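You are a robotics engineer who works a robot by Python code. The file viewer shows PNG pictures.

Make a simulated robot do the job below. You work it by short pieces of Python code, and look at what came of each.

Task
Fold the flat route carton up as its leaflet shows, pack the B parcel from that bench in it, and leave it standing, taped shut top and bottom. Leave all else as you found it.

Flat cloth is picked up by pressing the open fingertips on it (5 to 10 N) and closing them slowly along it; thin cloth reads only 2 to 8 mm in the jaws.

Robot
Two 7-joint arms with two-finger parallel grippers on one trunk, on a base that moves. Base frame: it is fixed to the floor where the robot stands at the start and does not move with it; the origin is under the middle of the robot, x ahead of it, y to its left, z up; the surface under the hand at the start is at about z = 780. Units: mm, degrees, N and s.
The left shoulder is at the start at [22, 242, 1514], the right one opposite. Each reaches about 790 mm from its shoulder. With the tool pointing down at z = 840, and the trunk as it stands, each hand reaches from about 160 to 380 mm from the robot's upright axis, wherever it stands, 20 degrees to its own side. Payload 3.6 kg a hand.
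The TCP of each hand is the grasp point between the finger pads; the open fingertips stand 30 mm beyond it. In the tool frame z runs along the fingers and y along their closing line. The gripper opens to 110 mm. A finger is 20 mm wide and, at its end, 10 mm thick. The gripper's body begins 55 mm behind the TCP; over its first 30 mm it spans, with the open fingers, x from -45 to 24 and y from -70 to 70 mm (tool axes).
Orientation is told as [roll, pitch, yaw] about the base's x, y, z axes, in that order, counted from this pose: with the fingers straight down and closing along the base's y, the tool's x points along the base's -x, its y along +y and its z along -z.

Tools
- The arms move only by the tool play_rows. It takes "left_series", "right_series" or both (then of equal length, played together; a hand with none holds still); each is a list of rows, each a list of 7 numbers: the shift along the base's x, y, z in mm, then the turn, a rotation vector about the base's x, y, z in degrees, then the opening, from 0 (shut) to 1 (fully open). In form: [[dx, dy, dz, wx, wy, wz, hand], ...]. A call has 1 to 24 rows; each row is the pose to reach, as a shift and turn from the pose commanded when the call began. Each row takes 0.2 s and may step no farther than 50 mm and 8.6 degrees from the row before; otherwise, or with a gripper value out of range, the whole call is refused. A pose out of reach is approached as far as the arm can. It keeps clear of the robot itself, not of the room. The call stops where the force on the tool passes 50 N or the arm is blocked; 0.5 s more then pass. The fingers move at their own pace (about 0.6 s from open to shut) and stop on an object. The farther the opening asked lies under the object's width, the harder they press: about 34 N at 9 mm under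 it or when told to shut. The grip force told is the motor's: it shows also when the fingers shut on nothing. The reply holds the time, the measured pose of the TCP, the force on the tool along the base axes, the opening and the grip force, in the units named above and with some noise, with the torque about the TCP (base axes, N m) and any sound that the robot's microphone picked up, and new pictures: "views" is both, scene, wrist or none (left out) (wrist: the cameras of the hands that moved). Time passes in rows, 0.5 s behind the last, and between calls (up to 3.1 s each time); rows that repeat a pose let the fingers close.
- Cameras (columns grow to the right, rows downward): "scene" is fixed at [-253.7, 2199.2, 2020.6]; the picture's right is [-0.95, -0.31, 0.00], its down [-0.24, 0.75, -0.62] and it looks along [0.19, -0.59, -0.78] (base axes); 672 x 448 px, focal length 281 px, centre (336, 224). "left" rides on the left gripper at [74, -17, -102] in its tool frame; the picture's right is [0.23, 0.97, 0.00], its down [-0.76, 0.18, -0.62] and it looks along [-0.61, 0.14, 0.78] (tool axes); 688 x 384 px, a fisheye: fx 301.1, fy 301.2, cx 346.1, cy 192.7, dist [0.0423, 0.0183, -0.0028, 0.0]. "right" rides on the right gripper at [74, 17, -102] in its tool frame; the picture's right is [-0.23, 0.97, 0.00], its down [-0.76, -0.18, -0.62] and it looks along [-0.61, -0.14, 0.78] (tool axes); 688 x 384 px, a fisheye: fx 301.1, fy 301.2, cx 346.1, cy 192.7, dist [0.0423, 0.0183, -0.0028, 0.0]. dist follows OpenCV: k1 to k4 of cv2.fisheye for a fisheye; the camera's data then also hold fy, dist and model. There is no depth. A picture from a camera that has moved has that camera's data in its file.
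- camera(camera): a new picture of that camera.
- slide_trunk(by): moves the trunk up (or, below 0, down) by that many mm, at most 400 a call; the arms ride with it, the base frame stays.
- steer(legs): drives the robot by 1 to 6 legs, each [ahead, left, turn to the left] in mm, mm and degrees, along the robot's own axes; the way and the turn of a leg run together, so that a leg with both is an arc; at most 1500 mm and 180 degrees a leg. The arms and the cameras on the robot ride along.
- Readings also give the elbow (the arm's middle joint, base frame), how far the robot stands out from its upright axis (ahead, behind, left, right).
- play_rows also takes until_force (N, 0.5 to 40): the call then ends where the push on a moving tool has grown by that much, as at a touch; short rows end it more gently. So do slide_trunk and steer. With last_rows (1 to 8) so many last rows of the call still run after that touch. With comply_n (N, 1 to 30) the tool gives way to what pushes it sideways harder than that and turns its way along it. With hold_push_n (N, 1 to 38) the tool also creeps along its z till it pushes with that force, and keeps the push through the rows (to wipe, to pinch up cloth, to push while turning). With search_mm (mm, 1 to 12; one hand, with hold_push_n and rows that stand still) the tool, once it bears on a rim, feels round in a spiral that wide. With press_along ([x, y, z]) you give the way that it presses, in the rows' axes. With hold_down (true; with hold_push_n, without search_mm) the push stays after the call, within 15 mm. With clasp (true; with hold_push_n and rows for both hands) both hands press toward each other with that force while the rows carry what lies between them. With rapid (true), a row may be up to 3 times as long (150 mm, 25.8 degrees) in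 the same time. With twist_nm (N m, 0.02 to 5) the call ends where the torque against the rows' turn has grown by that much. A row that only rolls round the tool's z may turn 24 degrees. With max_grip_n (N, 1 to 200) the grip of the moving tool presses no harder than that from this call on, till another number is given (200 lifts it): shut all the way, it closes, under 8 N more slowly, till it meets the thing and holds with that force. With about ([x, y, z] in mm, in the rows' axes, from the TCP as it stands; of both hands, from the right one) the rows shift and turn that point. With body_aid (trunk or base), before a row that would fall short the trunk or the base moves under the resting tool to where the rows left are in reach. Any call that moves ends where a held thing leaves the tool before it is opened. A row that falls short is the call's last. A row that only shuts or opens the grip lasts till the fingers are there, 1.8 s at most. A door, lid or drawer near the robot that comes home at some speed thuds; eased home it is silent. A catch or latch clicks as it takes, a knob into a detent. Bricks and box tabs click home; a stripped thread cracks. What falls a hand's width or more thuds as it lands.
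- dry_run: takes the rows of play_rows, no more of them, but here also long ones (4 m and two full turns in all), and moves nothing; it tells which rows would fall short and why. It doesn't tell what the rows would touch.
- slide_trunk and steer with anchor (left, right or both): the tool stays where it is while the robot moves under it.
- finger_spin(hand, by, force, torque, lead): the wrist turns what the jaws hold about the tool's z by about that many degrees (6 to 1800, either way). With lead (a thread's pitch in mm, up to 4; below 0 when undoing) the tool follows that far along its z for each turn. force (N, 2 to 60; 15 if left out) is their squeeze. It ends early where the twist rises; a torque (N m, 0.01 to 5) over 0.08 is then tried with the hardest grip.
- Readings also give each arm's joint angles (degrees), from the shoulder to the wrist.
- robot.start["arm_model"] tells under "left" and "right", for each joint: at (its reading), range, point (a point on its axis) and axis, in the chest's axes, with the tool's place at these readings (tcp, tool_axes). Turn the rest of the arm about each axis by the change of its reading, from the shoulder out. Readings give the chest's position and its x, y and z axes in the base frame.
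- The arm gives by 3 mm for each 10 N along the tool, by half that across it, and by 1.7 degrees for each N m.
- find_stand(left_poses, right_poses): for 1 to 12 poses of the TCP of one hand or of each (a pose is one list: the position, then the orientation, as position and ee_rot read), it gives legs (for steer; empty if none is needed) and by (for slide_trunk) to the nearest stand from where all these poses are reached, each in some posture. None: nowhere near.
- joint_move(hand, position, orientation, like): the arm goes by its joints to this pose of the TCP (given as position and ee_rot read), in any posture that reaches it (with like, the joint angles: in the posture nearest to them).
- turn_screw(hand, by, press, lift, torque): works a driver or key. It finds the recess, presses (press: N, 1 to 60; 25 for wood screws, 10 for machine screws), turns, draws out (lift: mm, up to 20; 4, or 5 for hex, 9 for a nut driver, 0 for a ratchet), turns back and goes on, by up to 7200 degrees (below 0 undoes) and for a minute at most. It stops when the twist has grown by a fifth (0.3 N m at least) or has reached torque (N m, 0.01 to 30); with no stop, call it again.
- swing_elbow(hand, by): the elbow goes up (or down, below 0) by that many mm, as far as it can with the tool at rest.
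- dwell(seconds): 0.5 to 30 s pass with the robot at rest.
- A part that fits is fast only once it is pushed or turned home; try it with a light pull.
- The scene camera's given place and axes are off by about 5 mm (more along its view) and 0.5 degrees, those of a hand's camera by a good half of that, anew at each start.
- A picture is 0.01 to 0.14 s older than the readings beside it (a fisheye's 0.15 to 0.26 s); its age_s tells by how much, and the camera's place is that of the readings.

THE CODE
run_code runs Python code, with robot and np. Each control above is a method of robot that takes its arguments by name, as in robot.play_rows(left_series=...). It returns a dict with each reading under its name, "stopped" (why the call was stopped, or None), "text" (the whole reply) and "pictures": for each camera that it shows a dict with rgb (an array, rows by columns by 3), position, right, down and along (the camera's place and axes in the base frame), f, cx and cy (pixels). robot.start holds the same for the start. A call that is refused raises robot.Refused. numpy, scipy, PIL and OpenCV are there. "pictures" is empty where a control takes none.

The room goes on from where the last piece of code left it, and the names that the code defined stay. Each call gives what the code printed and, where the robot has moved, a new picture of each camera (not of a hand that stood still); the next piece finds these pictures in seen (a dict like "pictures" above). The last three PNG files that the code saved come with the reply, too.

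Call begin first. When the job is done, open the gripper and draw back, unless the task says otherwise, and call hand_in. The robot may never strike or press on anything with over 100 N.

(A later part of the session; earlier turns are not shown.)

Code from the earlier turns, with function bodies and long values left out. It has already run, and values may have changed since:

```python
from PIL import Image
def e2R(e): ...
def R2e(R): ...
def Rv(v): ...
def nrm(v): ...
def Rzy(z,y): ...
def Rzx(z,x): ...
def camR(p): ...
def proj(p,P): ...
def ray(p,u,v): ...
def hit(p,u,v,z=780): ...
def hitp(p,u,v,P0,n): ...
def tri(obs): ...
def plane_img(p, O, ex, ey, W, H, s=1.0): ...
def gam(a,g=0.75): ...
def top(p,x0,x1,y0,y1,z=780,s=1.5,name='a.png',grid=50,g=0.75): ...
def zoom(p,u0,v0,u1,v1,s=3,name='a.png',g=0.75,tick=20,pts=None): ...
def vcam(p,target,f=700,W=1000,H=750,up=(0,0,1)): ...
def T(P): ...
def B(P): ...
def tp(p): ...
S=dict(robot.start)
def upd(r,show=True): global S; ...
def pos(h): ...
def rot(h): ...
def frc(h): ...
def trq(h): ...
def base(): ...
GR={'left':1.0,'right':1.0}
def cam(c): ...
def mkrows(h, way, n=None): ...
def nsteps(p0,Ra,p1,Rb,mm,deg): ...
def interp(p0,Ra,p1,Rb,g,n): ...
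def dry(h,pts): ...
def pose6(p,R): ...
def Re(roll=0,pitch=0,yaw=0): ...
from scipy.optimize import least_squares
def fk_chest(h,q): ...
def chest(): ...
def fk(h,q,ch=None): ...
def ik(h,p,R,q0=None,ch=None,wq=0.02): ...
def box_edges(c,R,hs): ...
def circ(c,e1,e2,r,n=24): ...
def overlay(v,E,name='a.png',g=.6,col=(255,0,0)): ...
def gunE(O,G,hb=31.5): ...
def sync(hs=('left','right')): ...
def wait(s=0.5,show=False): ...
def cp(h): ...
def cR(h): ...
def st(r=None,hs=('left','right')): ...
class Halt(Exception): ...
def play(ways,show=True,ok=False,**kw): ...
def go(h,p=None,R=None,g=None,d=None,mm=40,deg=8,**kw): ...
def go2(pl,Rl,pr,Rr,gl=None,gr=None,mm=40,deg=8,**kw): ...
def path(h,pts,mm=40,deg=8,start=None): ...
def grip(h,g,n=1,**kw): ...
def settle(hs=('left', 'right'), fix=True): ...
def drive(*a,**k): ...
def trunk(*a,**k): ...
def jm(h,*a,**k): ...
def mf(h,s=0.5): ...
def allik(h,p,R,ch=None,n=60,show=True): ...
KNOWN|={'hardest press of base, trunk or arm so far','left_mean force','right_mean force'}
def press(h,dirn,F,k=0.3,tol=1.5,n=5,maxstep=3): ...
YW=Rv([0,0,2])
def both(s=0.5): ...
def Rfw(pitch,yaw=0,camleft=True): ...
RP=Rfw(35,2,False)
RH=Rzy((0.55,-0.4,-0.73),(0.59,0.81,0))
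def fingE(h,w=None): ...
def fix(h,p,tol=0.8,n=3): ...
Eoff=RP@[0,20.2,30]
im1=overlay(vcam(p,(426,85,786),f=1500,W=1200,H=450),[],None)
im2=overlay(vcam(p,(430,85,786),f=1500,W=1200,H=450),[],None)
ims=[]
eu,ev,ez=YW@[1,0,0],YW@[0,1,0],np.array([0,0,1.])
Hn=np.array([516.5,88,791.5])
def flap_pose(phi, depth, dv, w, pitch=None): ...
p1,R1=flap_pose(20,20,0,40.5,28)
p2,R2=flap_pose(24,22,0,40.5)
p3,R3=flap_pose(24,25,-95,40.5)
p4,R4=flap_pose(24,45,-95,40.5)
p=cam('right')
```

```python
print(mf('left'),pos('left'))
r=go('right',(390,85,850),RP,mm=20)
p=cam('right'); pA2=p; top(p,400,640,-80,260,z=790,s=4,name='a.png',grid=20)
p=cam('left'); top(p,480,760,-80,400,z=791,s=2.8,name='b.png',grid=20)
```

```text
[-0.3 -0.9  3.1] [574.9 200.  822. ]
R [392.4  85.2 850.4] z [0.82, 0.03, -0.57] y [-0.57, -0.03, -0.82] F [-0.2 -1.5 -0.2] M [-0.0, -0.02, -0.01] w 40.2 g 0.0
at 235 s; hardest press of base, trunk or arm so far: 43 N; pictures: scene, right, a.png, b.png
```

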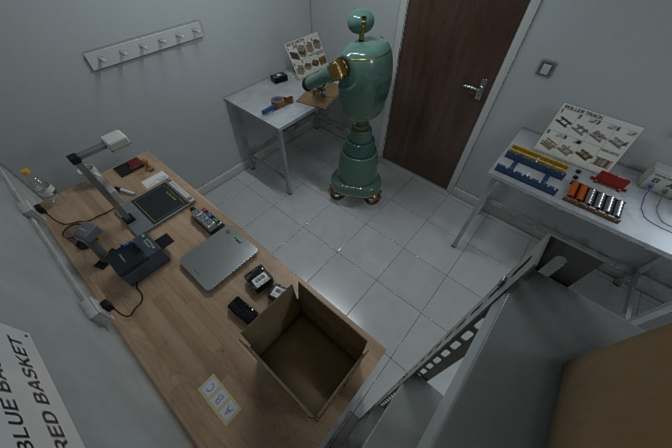

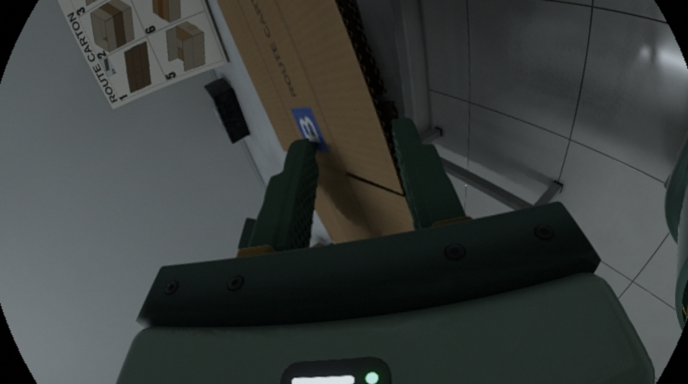

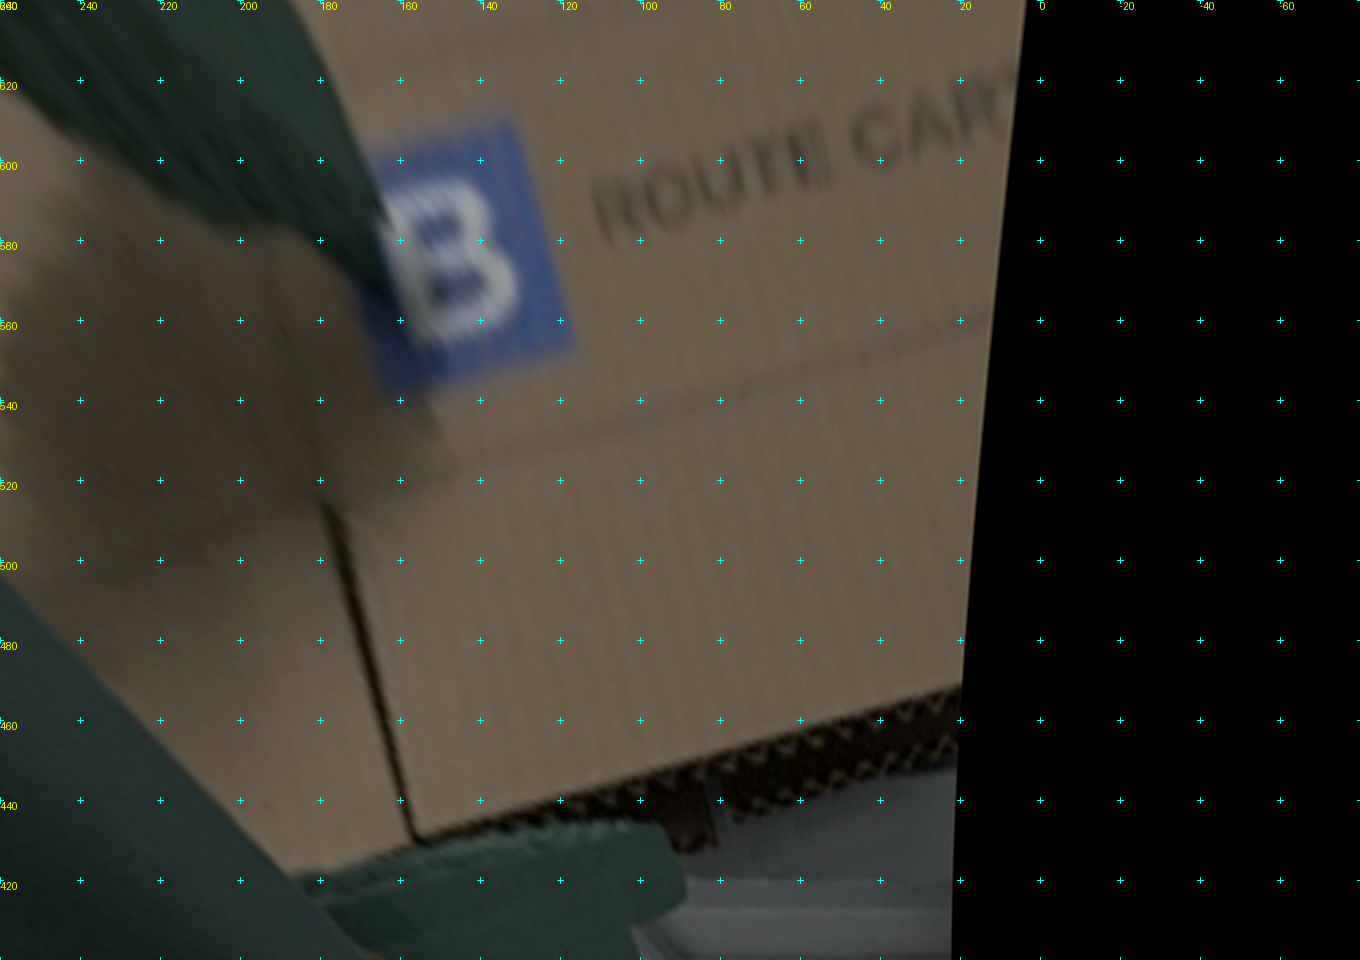

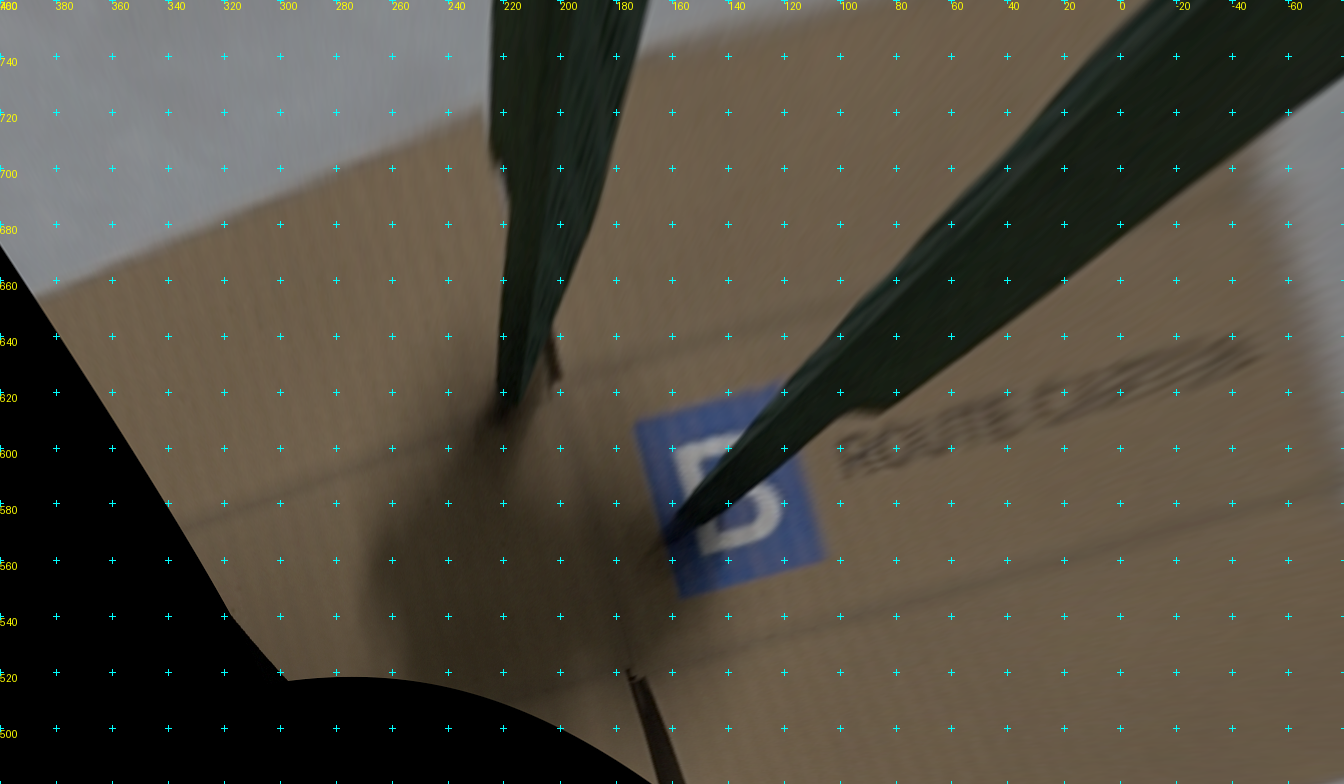

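```python
r=go('left',(520,380,950),RH)
r=play({'right':path('right',[((450,90,930),Re(0,-30,70),0.8),((560,130,900),Re(0,0,14.5)),((579,134,842),Re(0,0,14.5))])})
r=go('right',d=(0,0,-26),mm=3,until_force=4)
press('right',(0,0,-1),16)
r=go('right',(546,131,cp('right')[2]),Re(0,0,0),mm=5,deg=2); print(mf('right'))
r=go('right',d=(0,0,25),mm=8)
r=go('right',(460,110,990),Re(0,0,0),g=1)
p=cam('right'); top(p,380,740,-120,420,z=790,s=2.4)
```

```text
L [517.5 379.8 954.1] z [0.55, -0.41, -0.73] y [0.59, 0.81, -0.01] F [-0.2  0.  -0.2] M [-0.01, -0.0, -0.03] w 60.6 g 0.0
  off left [-2.5 -0.2  4.1] mm 0.7 deg
R [580.9 137.1 843.4] z [-0.0, -0.0, -1.0] y [-0.25, 0.97, -0.0] F [ 0.1  0.8 -0.1] M [-0.01, 0.03, 0.0] w 87.8 g 0.1
  off right [1.9 3.1 1.4] mm 0.3 deg
R [581.5 134.2 824. ] z [-0.0, -0.0, -1.0] y [-0.25, 0.97, -0.0] F [-0.8 -0.1  1.8] M [0.07, 0.03, 0.02] w 87.8 g 0.1
STOPPED: stopped in row 9 (right hand): the force on the tool changed by as much as was asked; the commanded pose now lies on the row's line, as far along as the tool got
  off right [2.5 0.2 8. ] mm 0.2 deg
press 14.8 [581.5 134.2 823.8]
R [547.9 130.6 823.3] z [0.0, -0.0, -1.0] y [-0.0, 1.0, -0.0] F [ 5.1  0.7 14.1] M [-0.02, -0.06, 0.04] w 87.8 g 0.0
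  off right [ 1.9 -0.4  5.7] mm 0.3 deg
[ 4.9  1.3 12.7]
R [545.7 132.7 842.4] z [0.0, 0.0, -1.0] y [0.0, 1.0, 0.0] F [ 0.5 -0.1  0.2] M [0.03, 0.04, 0.0] w 87.8 g 0.1
R [460.4 109.5 988.9] z [0.0, 0.0, -1.0] y [0.0, 1.0, 0.0] F [ 0.6 -0.4  0.3] M [0.0, -0.01, -0.01] w 109.7 g 0.3
at 251 s; hardest press of base, trunk or arm so far: 43 N; pictures: scene, right, left, a.png
```

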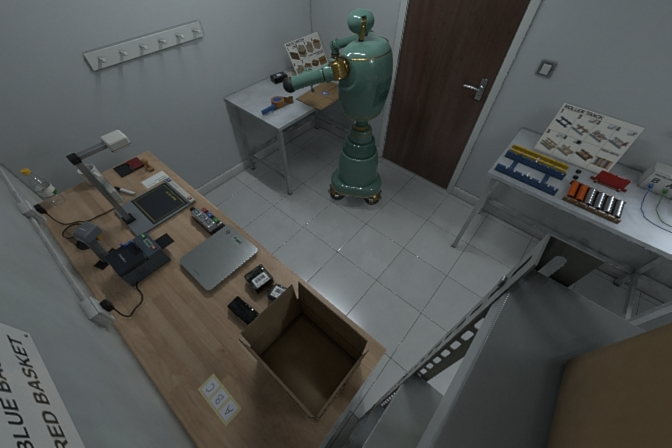

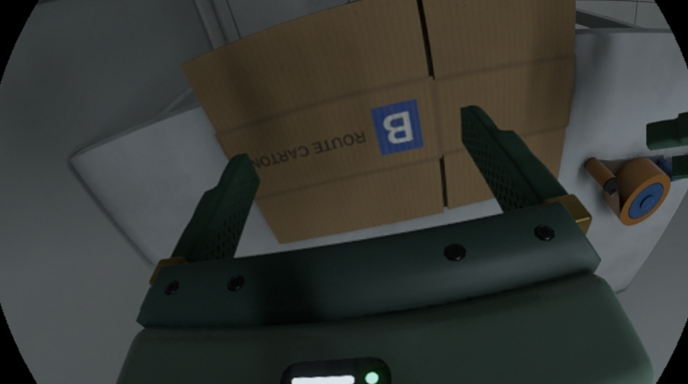

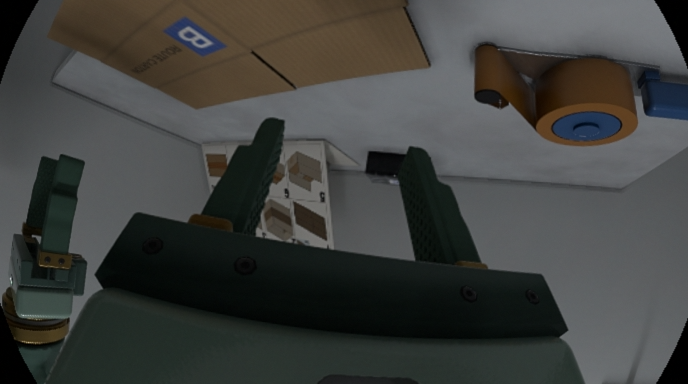

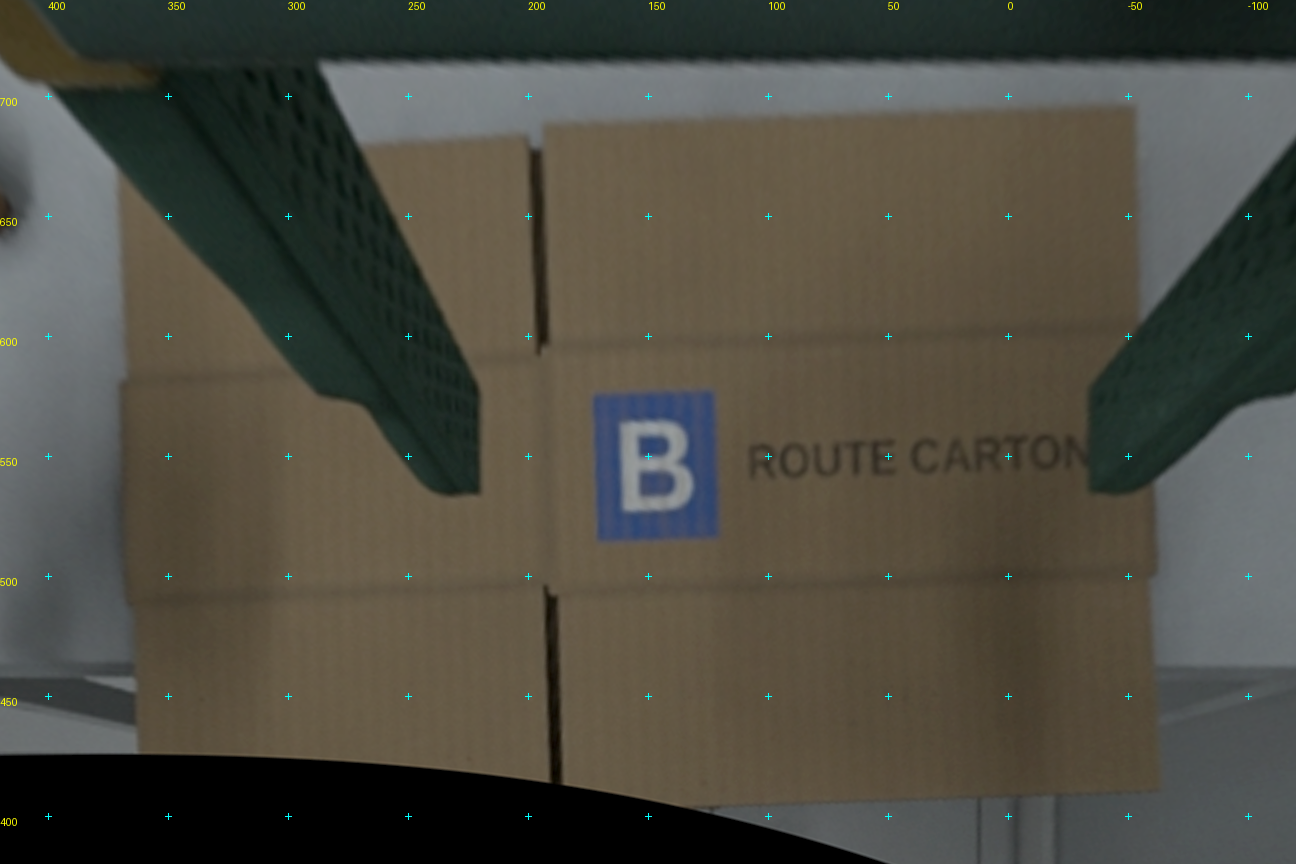

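```python
r=go('left',(500,300,990),Re(0,0,0),g=1); wait()
CAL={}
for h in('left','right'):
    p=cam(h); CAL[h]=(p,pos(h),rot(h),S[h+'_grip_width'])
rows=[]
for h in('left','right'):
    p,P,R,w=CAL[h]; ims=[]
    for s in(-1,1):
        pts=[P+R@[x,s*w/2,30] for x in(10,-10)]
        uv=proj(p,np.array(pts)); print(h,s,uv.ravel()); c=np.round(uv.mean(0))
        ims.append(zoom(p,c[0]-30,c[1]-25,c[0]+30,c[1]+25,s=10,name=None,tick=5,pts=pts,g=.6))
    rows.append(np.hstack(ims))
Image.fromarray(np.vstack(rows)).save('a.png')
```

```text
L [495.5 299.6 994.1] z [0.01, -0.01, -1.0] y [-0.01, 1.0, -0.01] F [-1.3 -0.2  0.5] M [-0.0, 0.03, -0.01] w 109.9 g 0.0
  off left [-4.5 -0.4  4.1] mm 0.8 deg
left -1 [237.6 104.1 236.1 139.3]
left 1 [448.9 148.  434.7 177.8]
right -1 [242.4 151.2 256.6 180.6]
right 1 [451.7 107.6 453.2 142.4]
at 253 s; hardest press of base, trunk or arm so far: 43 N; pictures: scene, left, a.png
```

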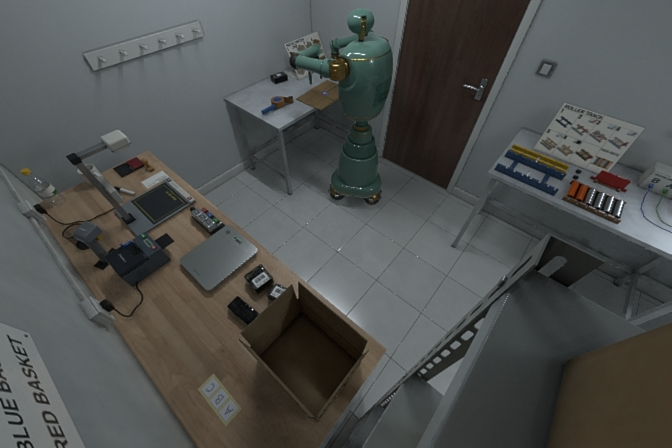

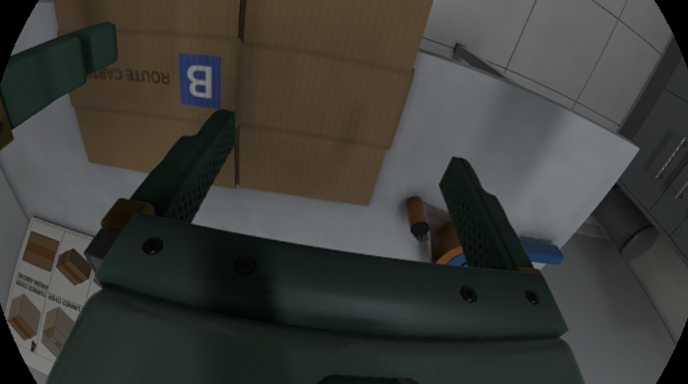

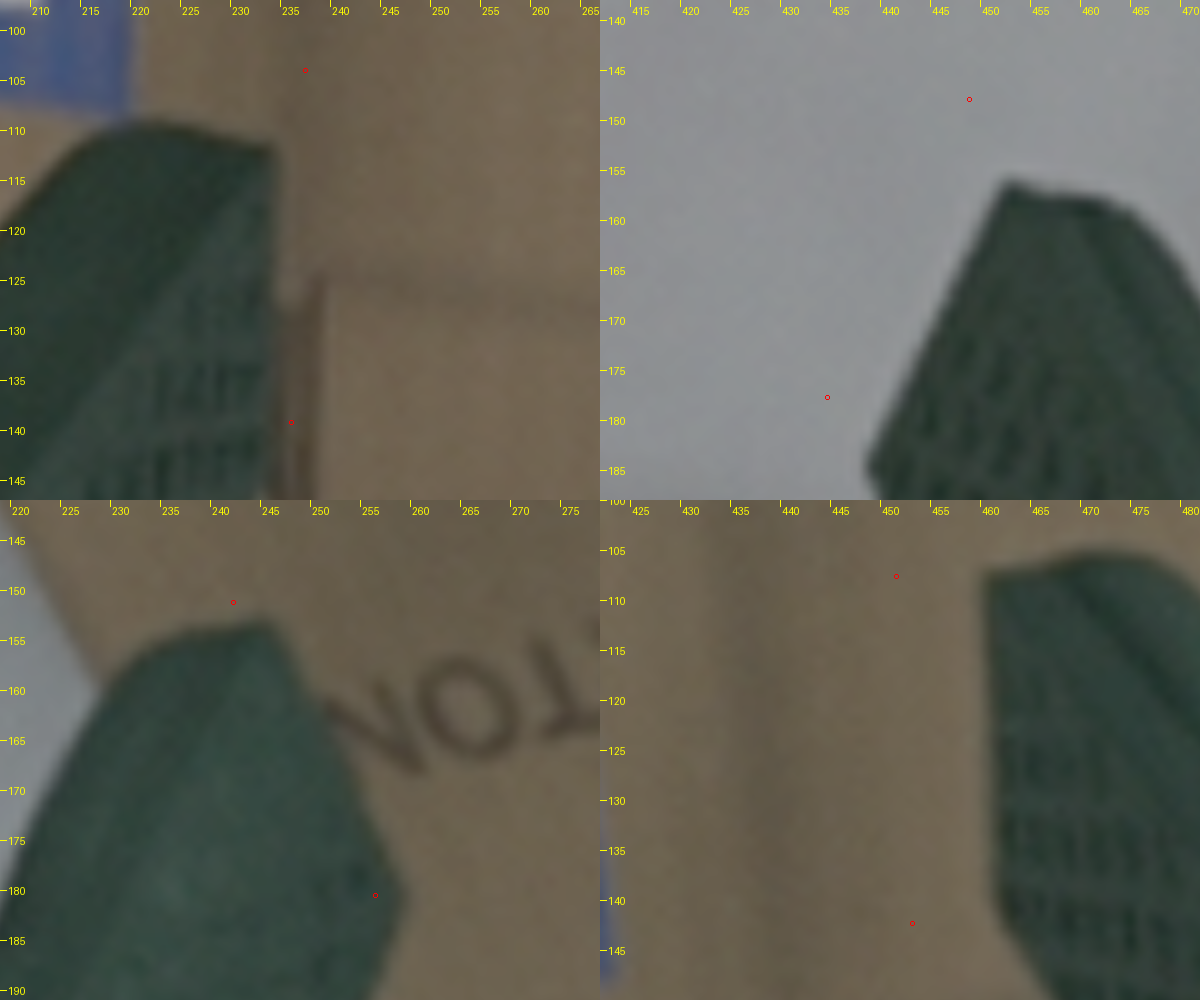

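```python
MEAS={'left':[(234.8,111.5),(234.3,146),(452.7,155.5),(438.3,185)],'right':[(246.2,152.7),(259.7,181),(460,107),(461.3,141.5)]}
def corr(p,x):
    q=dict(p);C=camR(p); q['position']=p['position']+C@x[:3]; C2=C@Rv(x[3:6]); q['right'],q['down'],q['along']=C2.T; return q
CX={}
for h in MEAS:
    p,P,R,w=CAL[h]; pts=np.array([P+R@[x,s*w/2,30] for s in(-1,1) for x in(10,-10)])
    f=lambda x:np.r_[(proj(corr(p,x),pts)-MEAS[h]).ravel()/0.7,x[:3]/3,x[3:]/0.3]
    s=least_squares(f,np.zeros(6)); CX[h]=s.x; print(h,np.round(s.x,2).tolist(),s.fun[:8])
def cam(c):
    p=tp(robot.camera(camera=c)['pictures'][c]); return corr(p,CX[c]) if c in CX else p
RH=Rzy((0.5,-0.5,-0.707),(0.707,0.707,0))
r=play({'right':path('right',[((430,30,930),Re(0,-30,70),40/110),((370,-5,830),RP)])})
r=play({'left':path('left',[((535,125,900),RH,0.6),((543,105,840),RH)])})
r=go('left',d=(0,0,-28),mm=3,until_force=4)
press('left',(0,0,-1),22); st(); base()
pA=cam('right')
r=go('right',(368,-5,805),Rfw(15,2,False)); wait()
pB=cam('right')
ims=[]
E=[(np.array([409-0.033*v,v,z]),np.array([409-0.033*(v+200),v+200,z])) for v in(-60,) for z in(793,)]
for p in(pA,pB): ims.append(overlay(vcam(p,(410,-5,788),f=1300,W=1300,H=450),E+fingE('right'),None))
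Image.fromarray(np.vstack(ims)).save('a.png')
```

```text
left [-0.32, -4.32, 3.93, 0.03, -0.1, 0.09] [ 0.7 -1.  -0.2  0.9 -0.  -0.5 -0.6  0.5]
right [-2.9, -0.65, 3.33, -0.03, -0.11, 0.21] [-0.5 -1.4  0.9  0.9 -0.1 -0.3 -0.3  0.9]
R [368.3  -5.1 828.3] z [0.82, 0.03, -0.57] y [-0.57, -0.02, -0.82] F [0.1 0.9 0.1] M [0.01, -0.03, 0.04] w 39.7 g 0.0
L [542.2 104.9 847.8] z [0.5, -0.51, -0.7] y [0.71, 0.7, -0.0] F [-0.6  0.4 -0.1] M [-0.01, -0.0, 0.02] w 65.3 g 0.1
  off left [-0.8 -0.1  7.8] mm 0.4 deg
L [540.4 105.2 822.8] z [0.5, -0.51, -0.7] y [0.71, 0.7, -0.0] F [-0.9 -0.2  2.9] M [0.02, -0.03, -0.02] w 65.2 g 0.1
STOPPED: stopped in row 10 (left hand): the force on the tool changed by as much as was asked; the commanded pose now lies on the row's line, as far along as the tool got
  off left [-2.6  0.2 10.8] mm 0.6 deg
press 19.7 [539.9 104.9 820.3]
L [539.9 104.9 820.3] z [0.52, -0.51, -0.69] y [0.71, 0.7, 0.02] F [-0.8 -1.2 20.2] M [0.26, -0.65, -0.04] w 65.3 g 0.0
R [368.2  -6.  829.4] z [0.82, 0.03, -0.57] y [-0.57, -0.02, -0.82] F [ 0.4 -0.1 -0.4] M [0.0, 0.02, -0.01] w 39.7 g 0.1
base [ 35.  287.2] head 0.2 chest [  74.   288.8 1235.9] travel [-349.0, 414.0]
left q [63.3, -9.6, -101.1, 56.7, 33.9, -39.1, 65.7] elbow [ 345.8  451.  1066.5]
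right q [20.2, 69.3, -81.2, 126.4, -19.5, -69.6, 35.6] elbow [ 132.  -236.  1103.1]
R [368.3  -8.1 805.3] z [0.96, 0.03, -0.26] y [-0.26, -0.01, -0.97] F [-0.2  0.2  0.2] M [-0.02, 0.0, 0.04] w 39.7 g 0.1
  off right [ 0.3 -3.1  0.3] mm 0.1 deg
at 269 s; hardest press of base, trunk or arm so far: 43 N; pictures: scene, right, left, a.png
```

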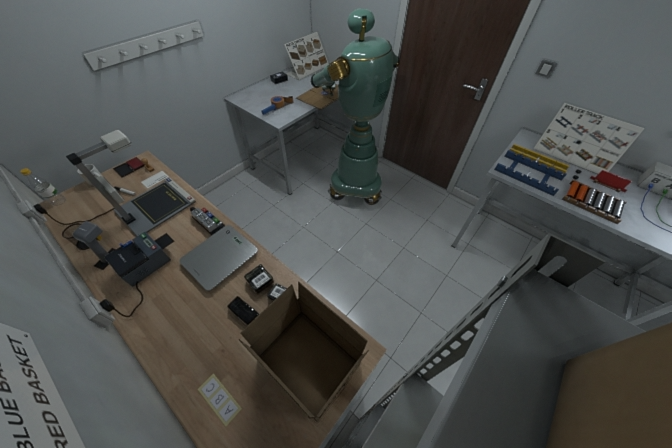

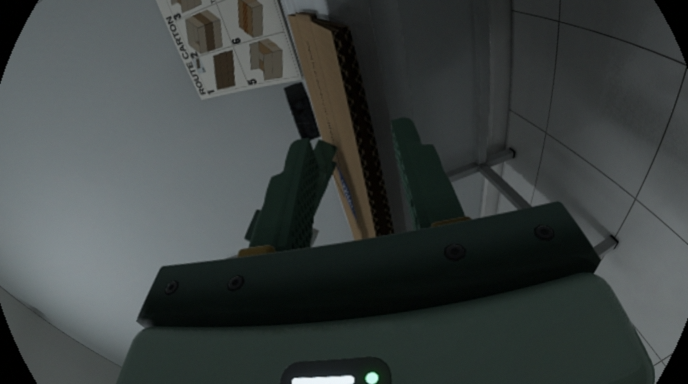

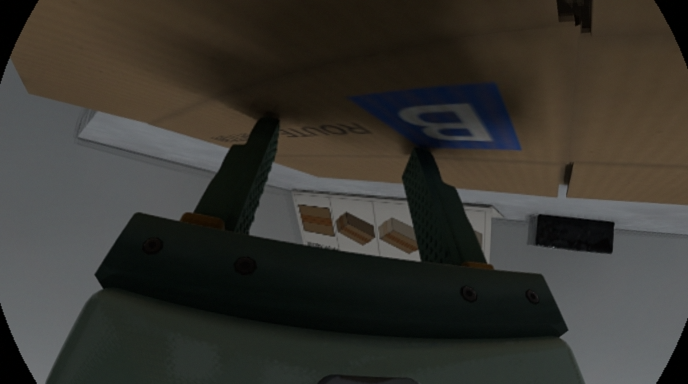

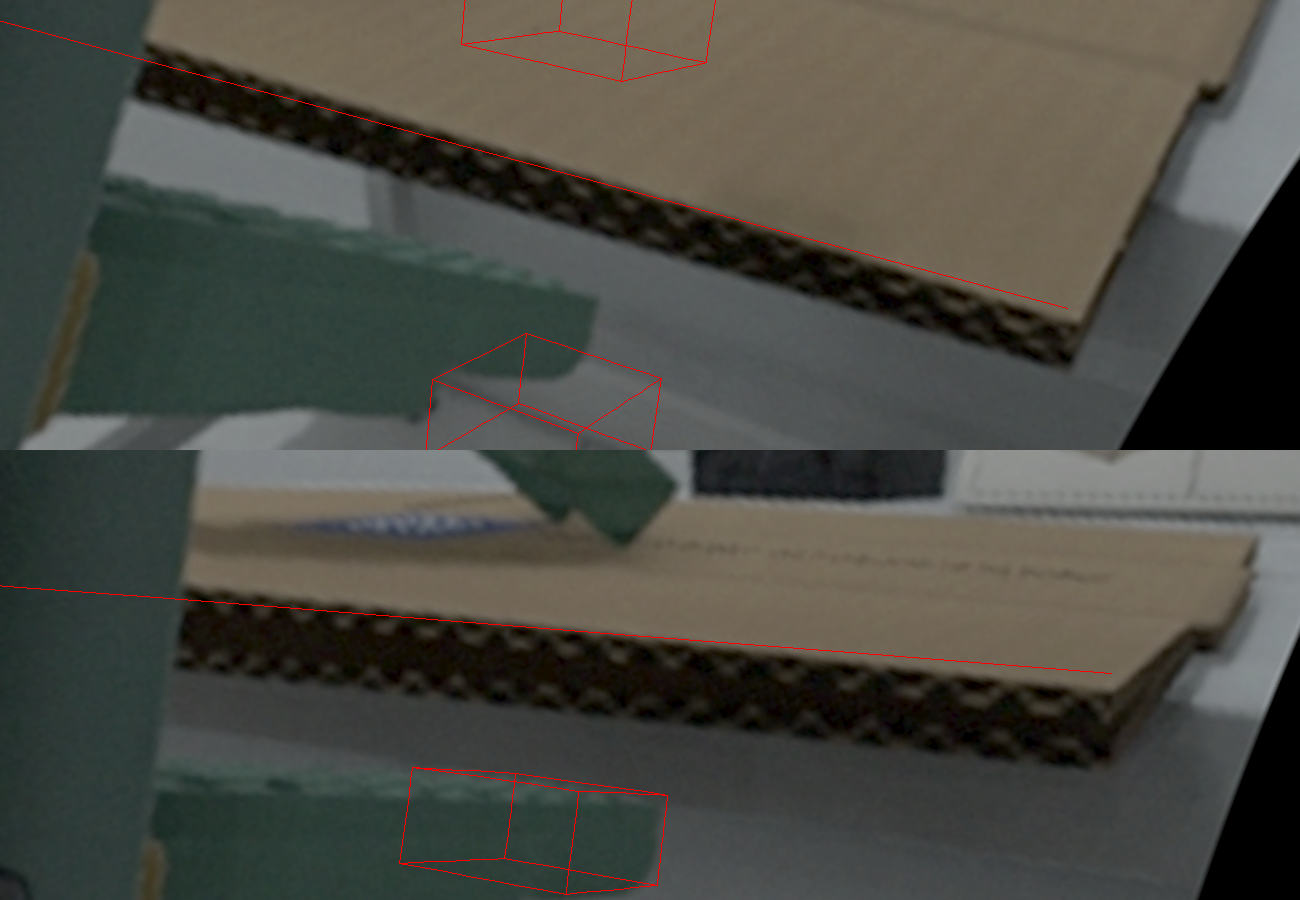

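```python
def Epose(E,pitch,w=39.7):
    R=Rfw(pitch,2,False); return np.array(E,float)-R@[0,w/2,30],R
def Enow(): return pos('right')+rot('right')@[0,S['right_grip_width']/2,30]
def snap(f=900,W=700,H=300): 
    p=cam('right'); return overlay(vcam(p,Enow(),f=f,W=W,H=H),[],None)
p1,R1=Epose((403,-5,786.5),25); go('right',p1,R1,mm=8,show=False); fix('right',p1); print(Enow())
ims=[snap()]
r=go('right',d=(16,0.5,0),mm=1.5,until_force=2); print(mf('right'),Enow(),mf('left')); ims.append(snap())
for d in[(2,0,3),(3,0,3)]:
    go('right',d=d,mm=1.5,show=False); print(mf('right'),Enow()); ims.append(snap())
Image.fromarray(np.vstack(ims)).save('a.png')
```

```text
right at [383.3  -7.1 817.2]
[402.2  -6.3 786.6]
R [396.1  -5.7 817.3] z [0.91, 0.03, -0.42] y [-0.42, -0.01, -0.91] F [-0.3  0.3  0.8] M [-0.03, 0.01, 0.02] w 39.7 g 0.1
STOPPED: stopped in row 11 (right hand): the force on the tool changed by as much as was asked; the commanded pose now lies on the row's line, as far along as the tool got
  off right [-4.7 -1.3 -0.4] mm 0.5 deg
[ 0.1 -0.2 -0.1] [414.8  -4.4 786.4] [-0.2 -0.1  3.5]
[-1.3 -1.  -0.7] [417.5  -4.7 789.3]
[-1.  -0.4 -1. ] [420.8  -3.  791.4]
at 280 s; hardest press of base, trunk or arm so far: 43 N; pictures: scene, right, a.png
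```

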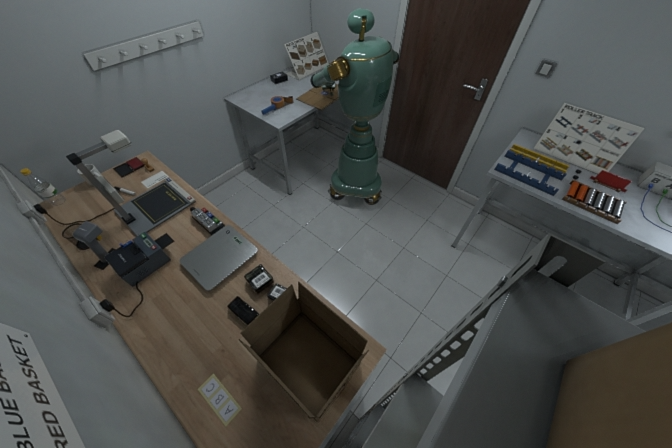

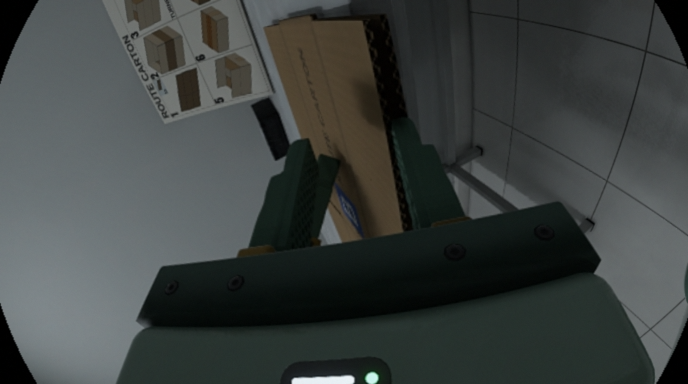

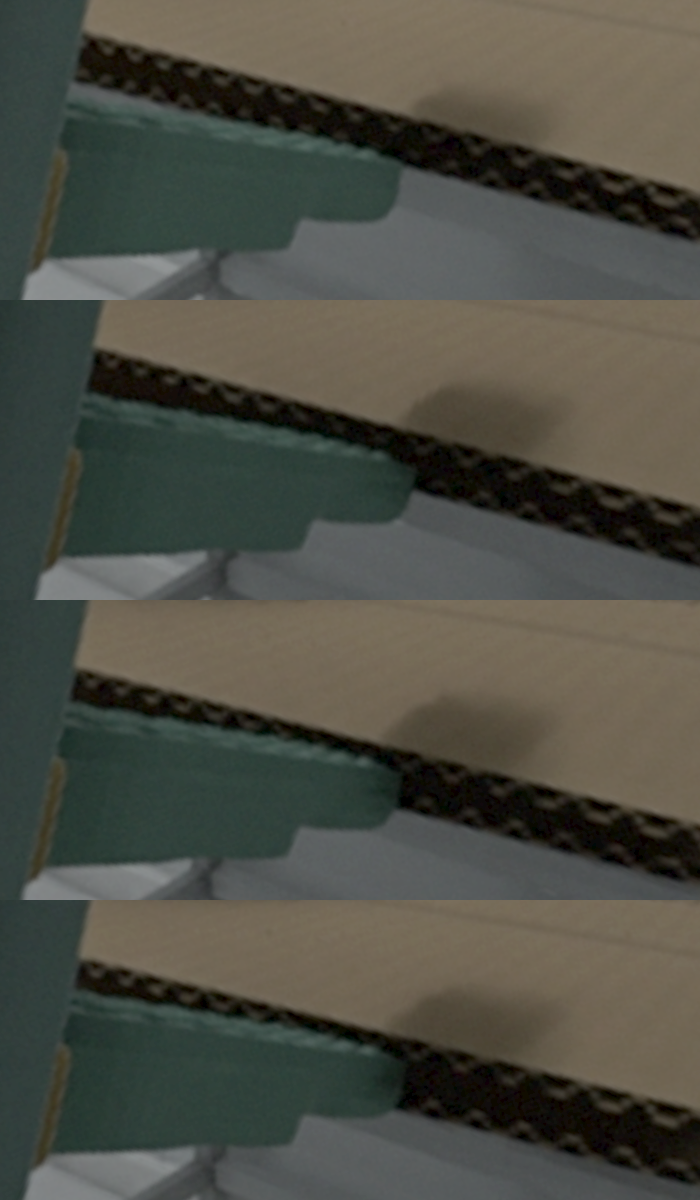

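```python
def hold(h,F,dirn=(0,0,-1),n=8):
    r=play({h:[(cp(h),cR(h),GR[h])]*n},hold_push_n=F,hold_down=True,press_along=[float(x) for x in B(dirn)]); return r
r=hold('left',18); print(r['text'][-400:])
ims=[]
for E,pt in[((427,-4,795),20),((436,-4,797),15),((446,-3,797),12),((456,-3,796.5),12)]:
    p1,R1=Epose(E,pt); go('right',p1,R1,mm=2,deg=1.5,show=False); r=wait(); print(T(r['right_mean force']),Enow(),T(r['left_mean force'])); ims.append(snap())
Image.fromarray(np.vstack(ims)).save('a.png')
```

```text
L [541.9 102.  820.6] z [0.53, -0.51, -0.68] y [0.71, 0.7, 0.02] F [-0.3 -0.7 18.1] M [-0.08, -0.33, 0.03] w 65.3 g 0.0
EXTRA {'left_still pressing with': 18}
  off left [ 1.6 -3.3  9.7] mm 2.5 deg
1076.3]
left joints allow a turn about the tool's z of: [110.0, -110.0]
trunk travel left (down, up): [-349.0, 414.0]
robot x, y, heading: [141.4, 252.4, -22.1]
stands out: [556.0, 313.0, 304.0, 579.0]
chest position: [177.8, 239.1, 1236.4]
chest axes: [[0.9195, -0.3786, -0.1061], [0.3807, 0.9247, -0.0002], [0.0982, -0.0402, 0.9944]]
hardest press of base, trunk or arm so far: 43 N
stops so far: 2
R [401.4  -4.7 822.6] z [0.93, 0.03, -0.36] y [-0.35, -0.02, -0.93] F [-5.4 -3.4 -0.9] M [-0.11, 0.21, -0.02] w 39.9 g 1.4
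EXTRA {'left_still pressing with': 18}
  off right [-4.2  0.  -1.3] mm 0.8 deg
[-5.1 -3.1 -1.6] [422.4  -4.2 793.4] [ 0.2 -0.8 17.2]
R [408.3  -5.5 821.5] z [0.96, 0.03, -0.28] y [-0.28, -0.02, -0.96] F [-5.6 -4.3 -0.3] M [-0.12, 0.18, 0.01] w 40.1 g 1.2
EXTRA {'left_still pressing with': 18}
  off right [-3.9 -0.6 -2.4] mm 1.1 deg
[-4.7 -3.3 -0.8] [431.6  -4.8 794. ] [ 0.3 -0.5 16.7]
R [418.4  -3.8 821. ] z [0.98, 0.03, -0.22] y [-0.22, -0.02, -0.98] F [-4.2 -3.  -2. ] M [-0.11, 0.19, -0.03] w 39.9 g 0.7
EXTRA {'left_still pressing with': 18}
[-4.3 -3.6 -0.7] [443.4  -3.3 795.1] [ 0.7 -0.  16.4]
R [428.4  -6.2 819.8] z [0.98, 0.03, -0.22] y [-0.22, -0.02, -0.98] F [-4.8 -3.1 -0.3] M [-0.09, 0.18, -0.02] w 40.2 g 0.9
EXTRA {'left_still pressing with': 18}
  off right [-2.4 -2.3 -2.4] mm 1.0 deg
[-4.8 -3.5 -0.4] [453.3  -5.7 793.6] [ 0.5 -0.4 17.4]
at 289 s; hardest press of base, trunk or arm so far: 43 N; pictures: scene, right, a.png
```

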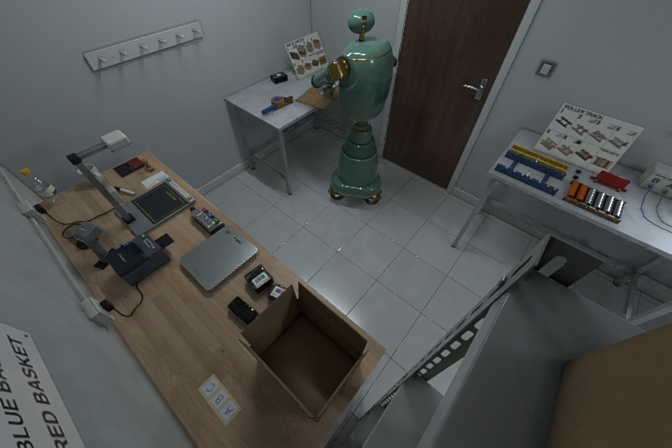

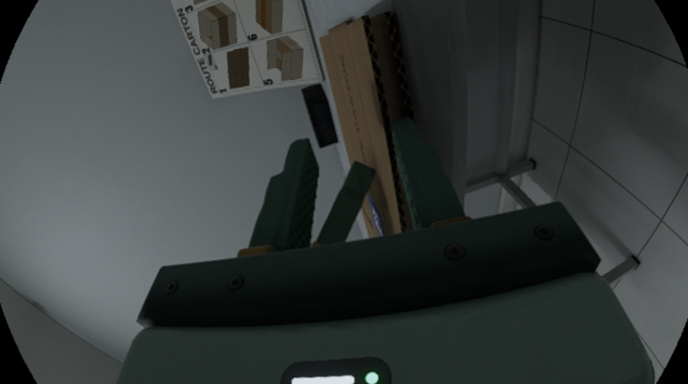

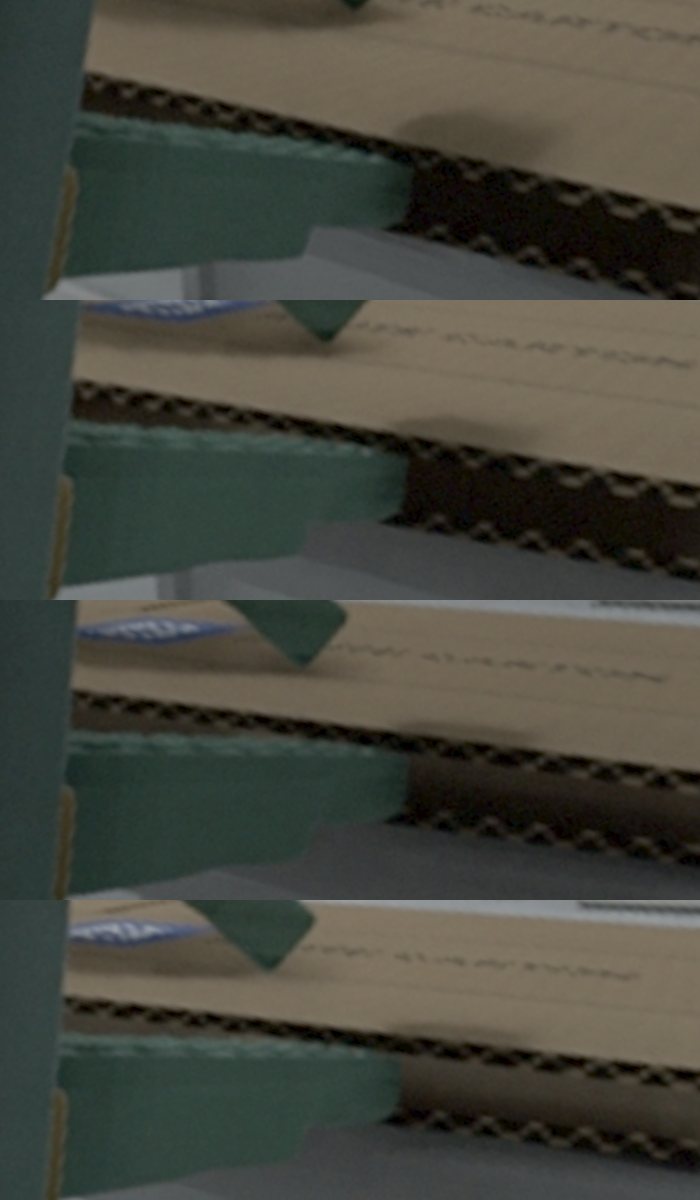

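```python
KNOWN|={'left_still pressing with','right_still pressing with'}
p=cam('left'); top(p,440,760,-100,400,z=792,s=2.6,name='b.png',grid=20)
p=cam('right'); overlay(vcam(p,Enow(),f=1100,W=1300,H=700),fingE('right'))
```

```text
at 289 s; hardest press of base, trunk or arm so far: 43 N; pictures: b.png, a.png
```

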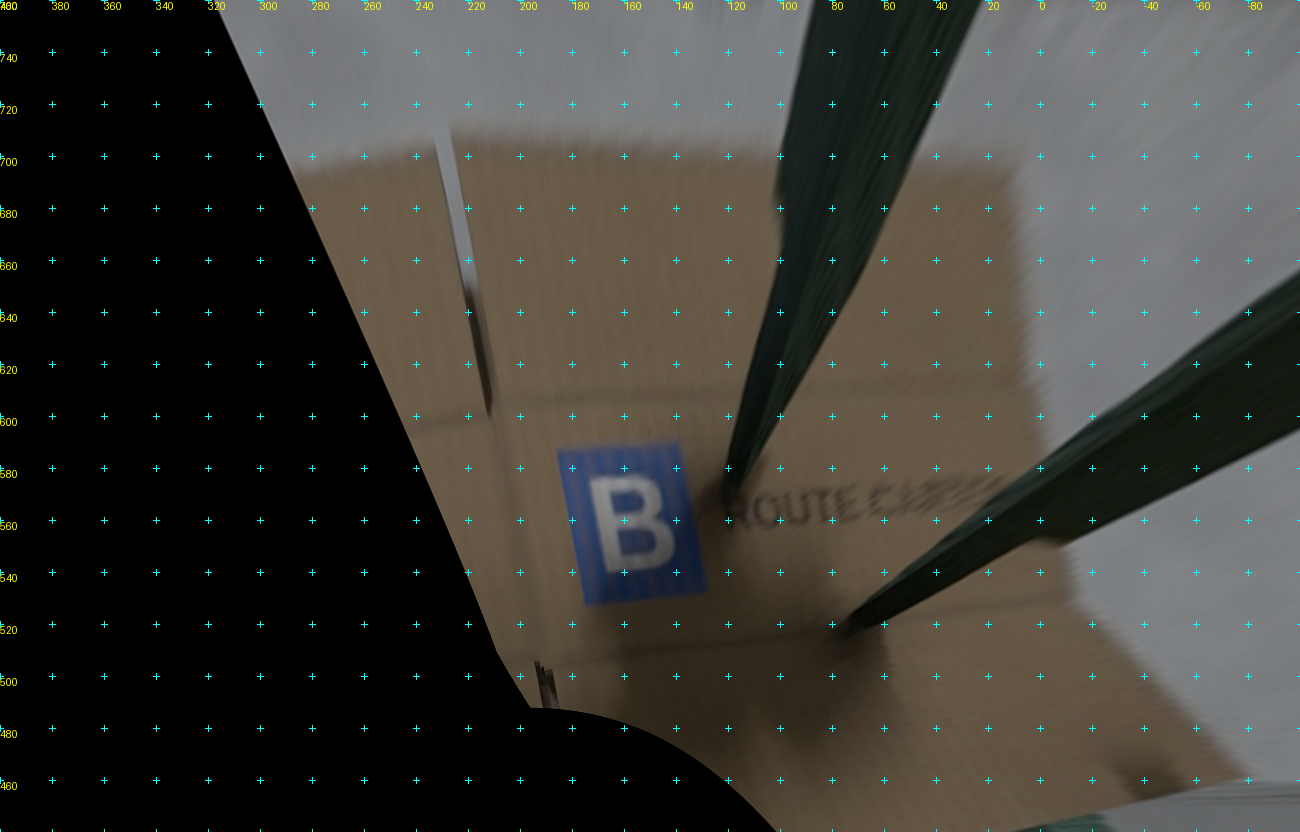

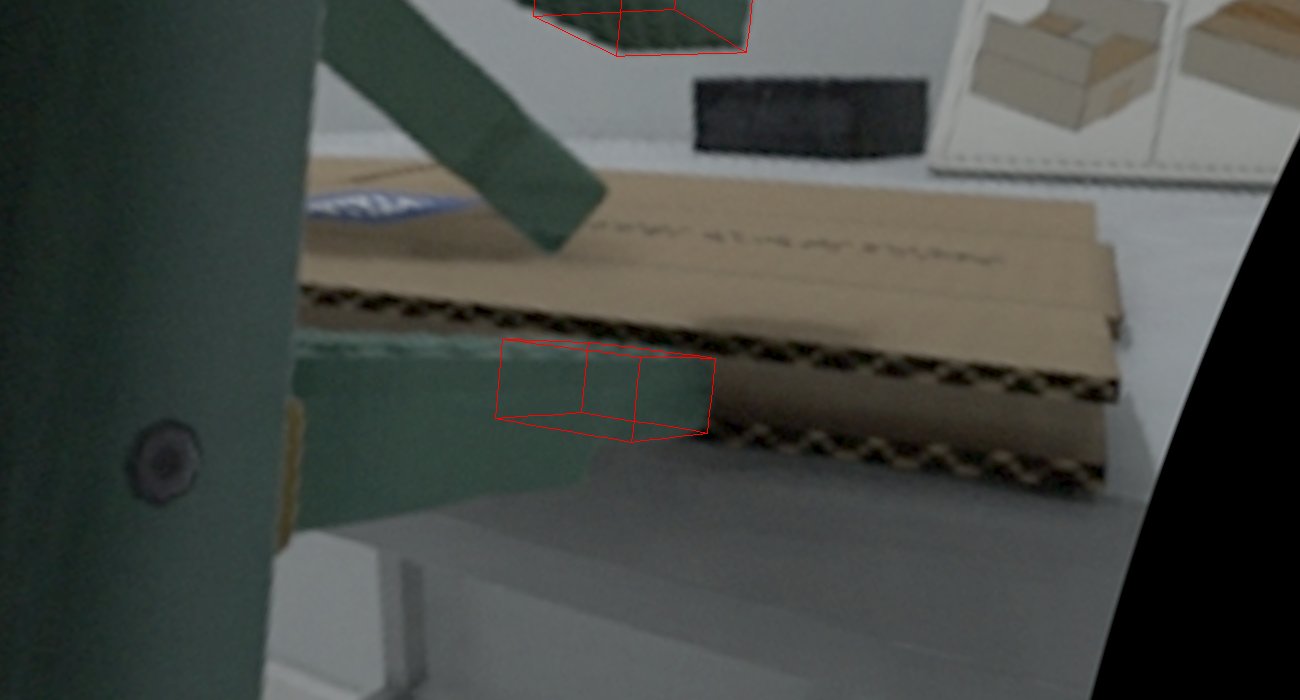

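```python
wait(); 
def Epose(E,pitch,yaw,w=39.7):
    R=Rfw(pitch,yaw,False); return np.array(E,float)-R@[0,w/2,30],R
ims=[]
for E,pt,yw in[((453,-5,802),12,5),((456,-4,803),12,12),((464,-2,802),12,12)]:
    p1,R1=Epose(E,pt,yw); go('right',p1,R1,mm=1.5,deg=1.5,show=False); r=wait(); print(T(r['right_mean force']),Enow(),T(r['left_mean force'])); ims.append(snap())
Image.fromarray(np.vstack(ims)).save('a.png')
```

```text
[ 0.6  0.2 -2.1] [452.1  -4.1 800.3] [ 0.3 -0.  17.6]
[-1.3  0.2 -2.2] [454.8  -3.6 801.1] [ 0.5 -0.8 17.5]
[-1.2 -1.  -2.2] [462.7  -1.4 799.9] [-0.1 -0.5 17.6]
at 295 s; hardest press of base, trunk or arm so far: 43 N; pictures: scene, right, a.png
```

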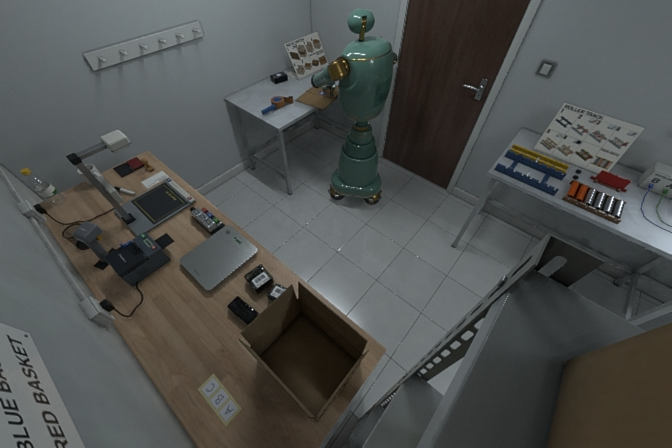

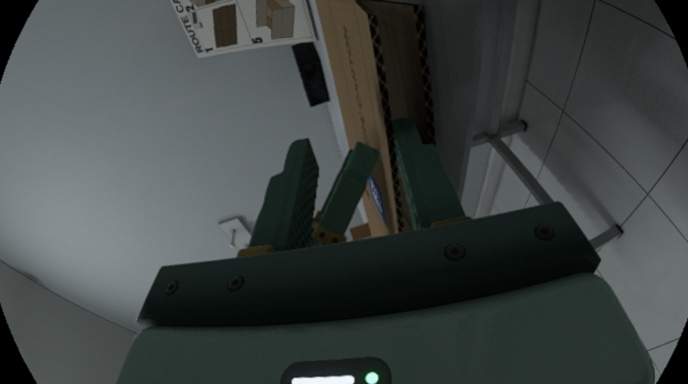

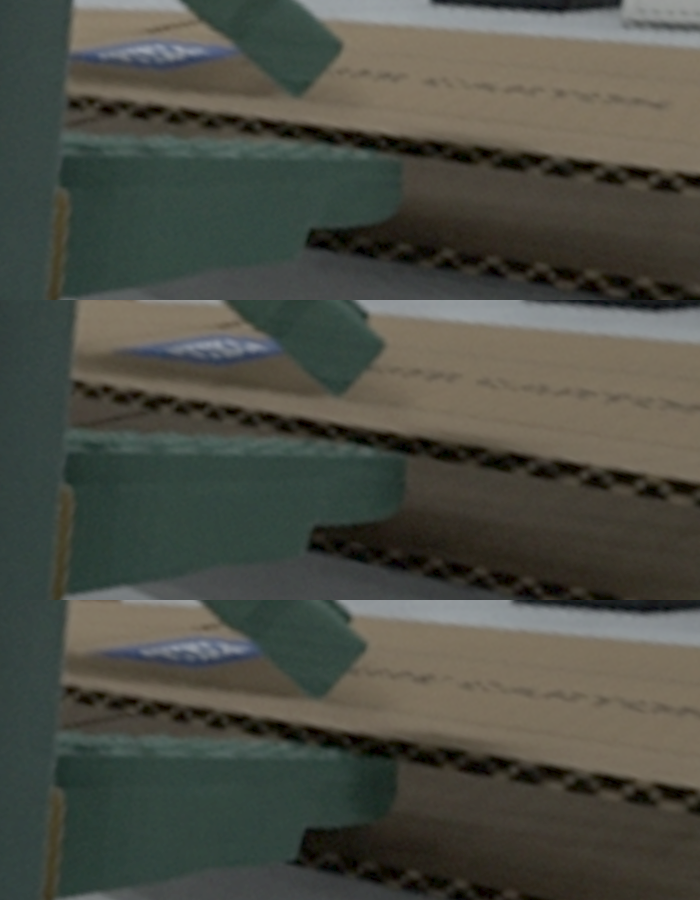

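```python
ims=[]
for E,pt,yw in[((474,0,804),16,12),((488,3,802),16,12)]:
    p1,R1=Epose(E,pt,yw); go('right',p1,R1,mm=2,deg=1.5,show=False); r=wait(); print(T(r['right_mean force']),Enow(),T(r['left_mean force'])); ims.append(snap())
w=[]
for ww in(32,25,18,12,8):
    p1,R1=Epose((488,3,802),16,12,ww); w+=[(p1,R1,ww/110)]*2
r=play({'right':w}); ims.append(snap())
Image.fromarray(np.vstack(ims)).save('a.png')
```

```text
[-2.6 -0.9 -2.6] [471.7  -0.6 802.2] [ 1.  -1.  17.4]
[-2.6 -0.3 -2.9] [486.5   2.4 800.7] [ 3.6 -1.3 17.2]
R [461.   -2.8 812.4] z [0.94, 0.2, -0.28] y [-0.27, -0.06, -0.96] F [ 1.3 -0.8 -2. ] M [0.03, 0.01, -0.01] w 8.0 g 1.3
at 302 s; hardest press of base, trunk or arm so far: 43 N; pictures: scene, right, a.png
```

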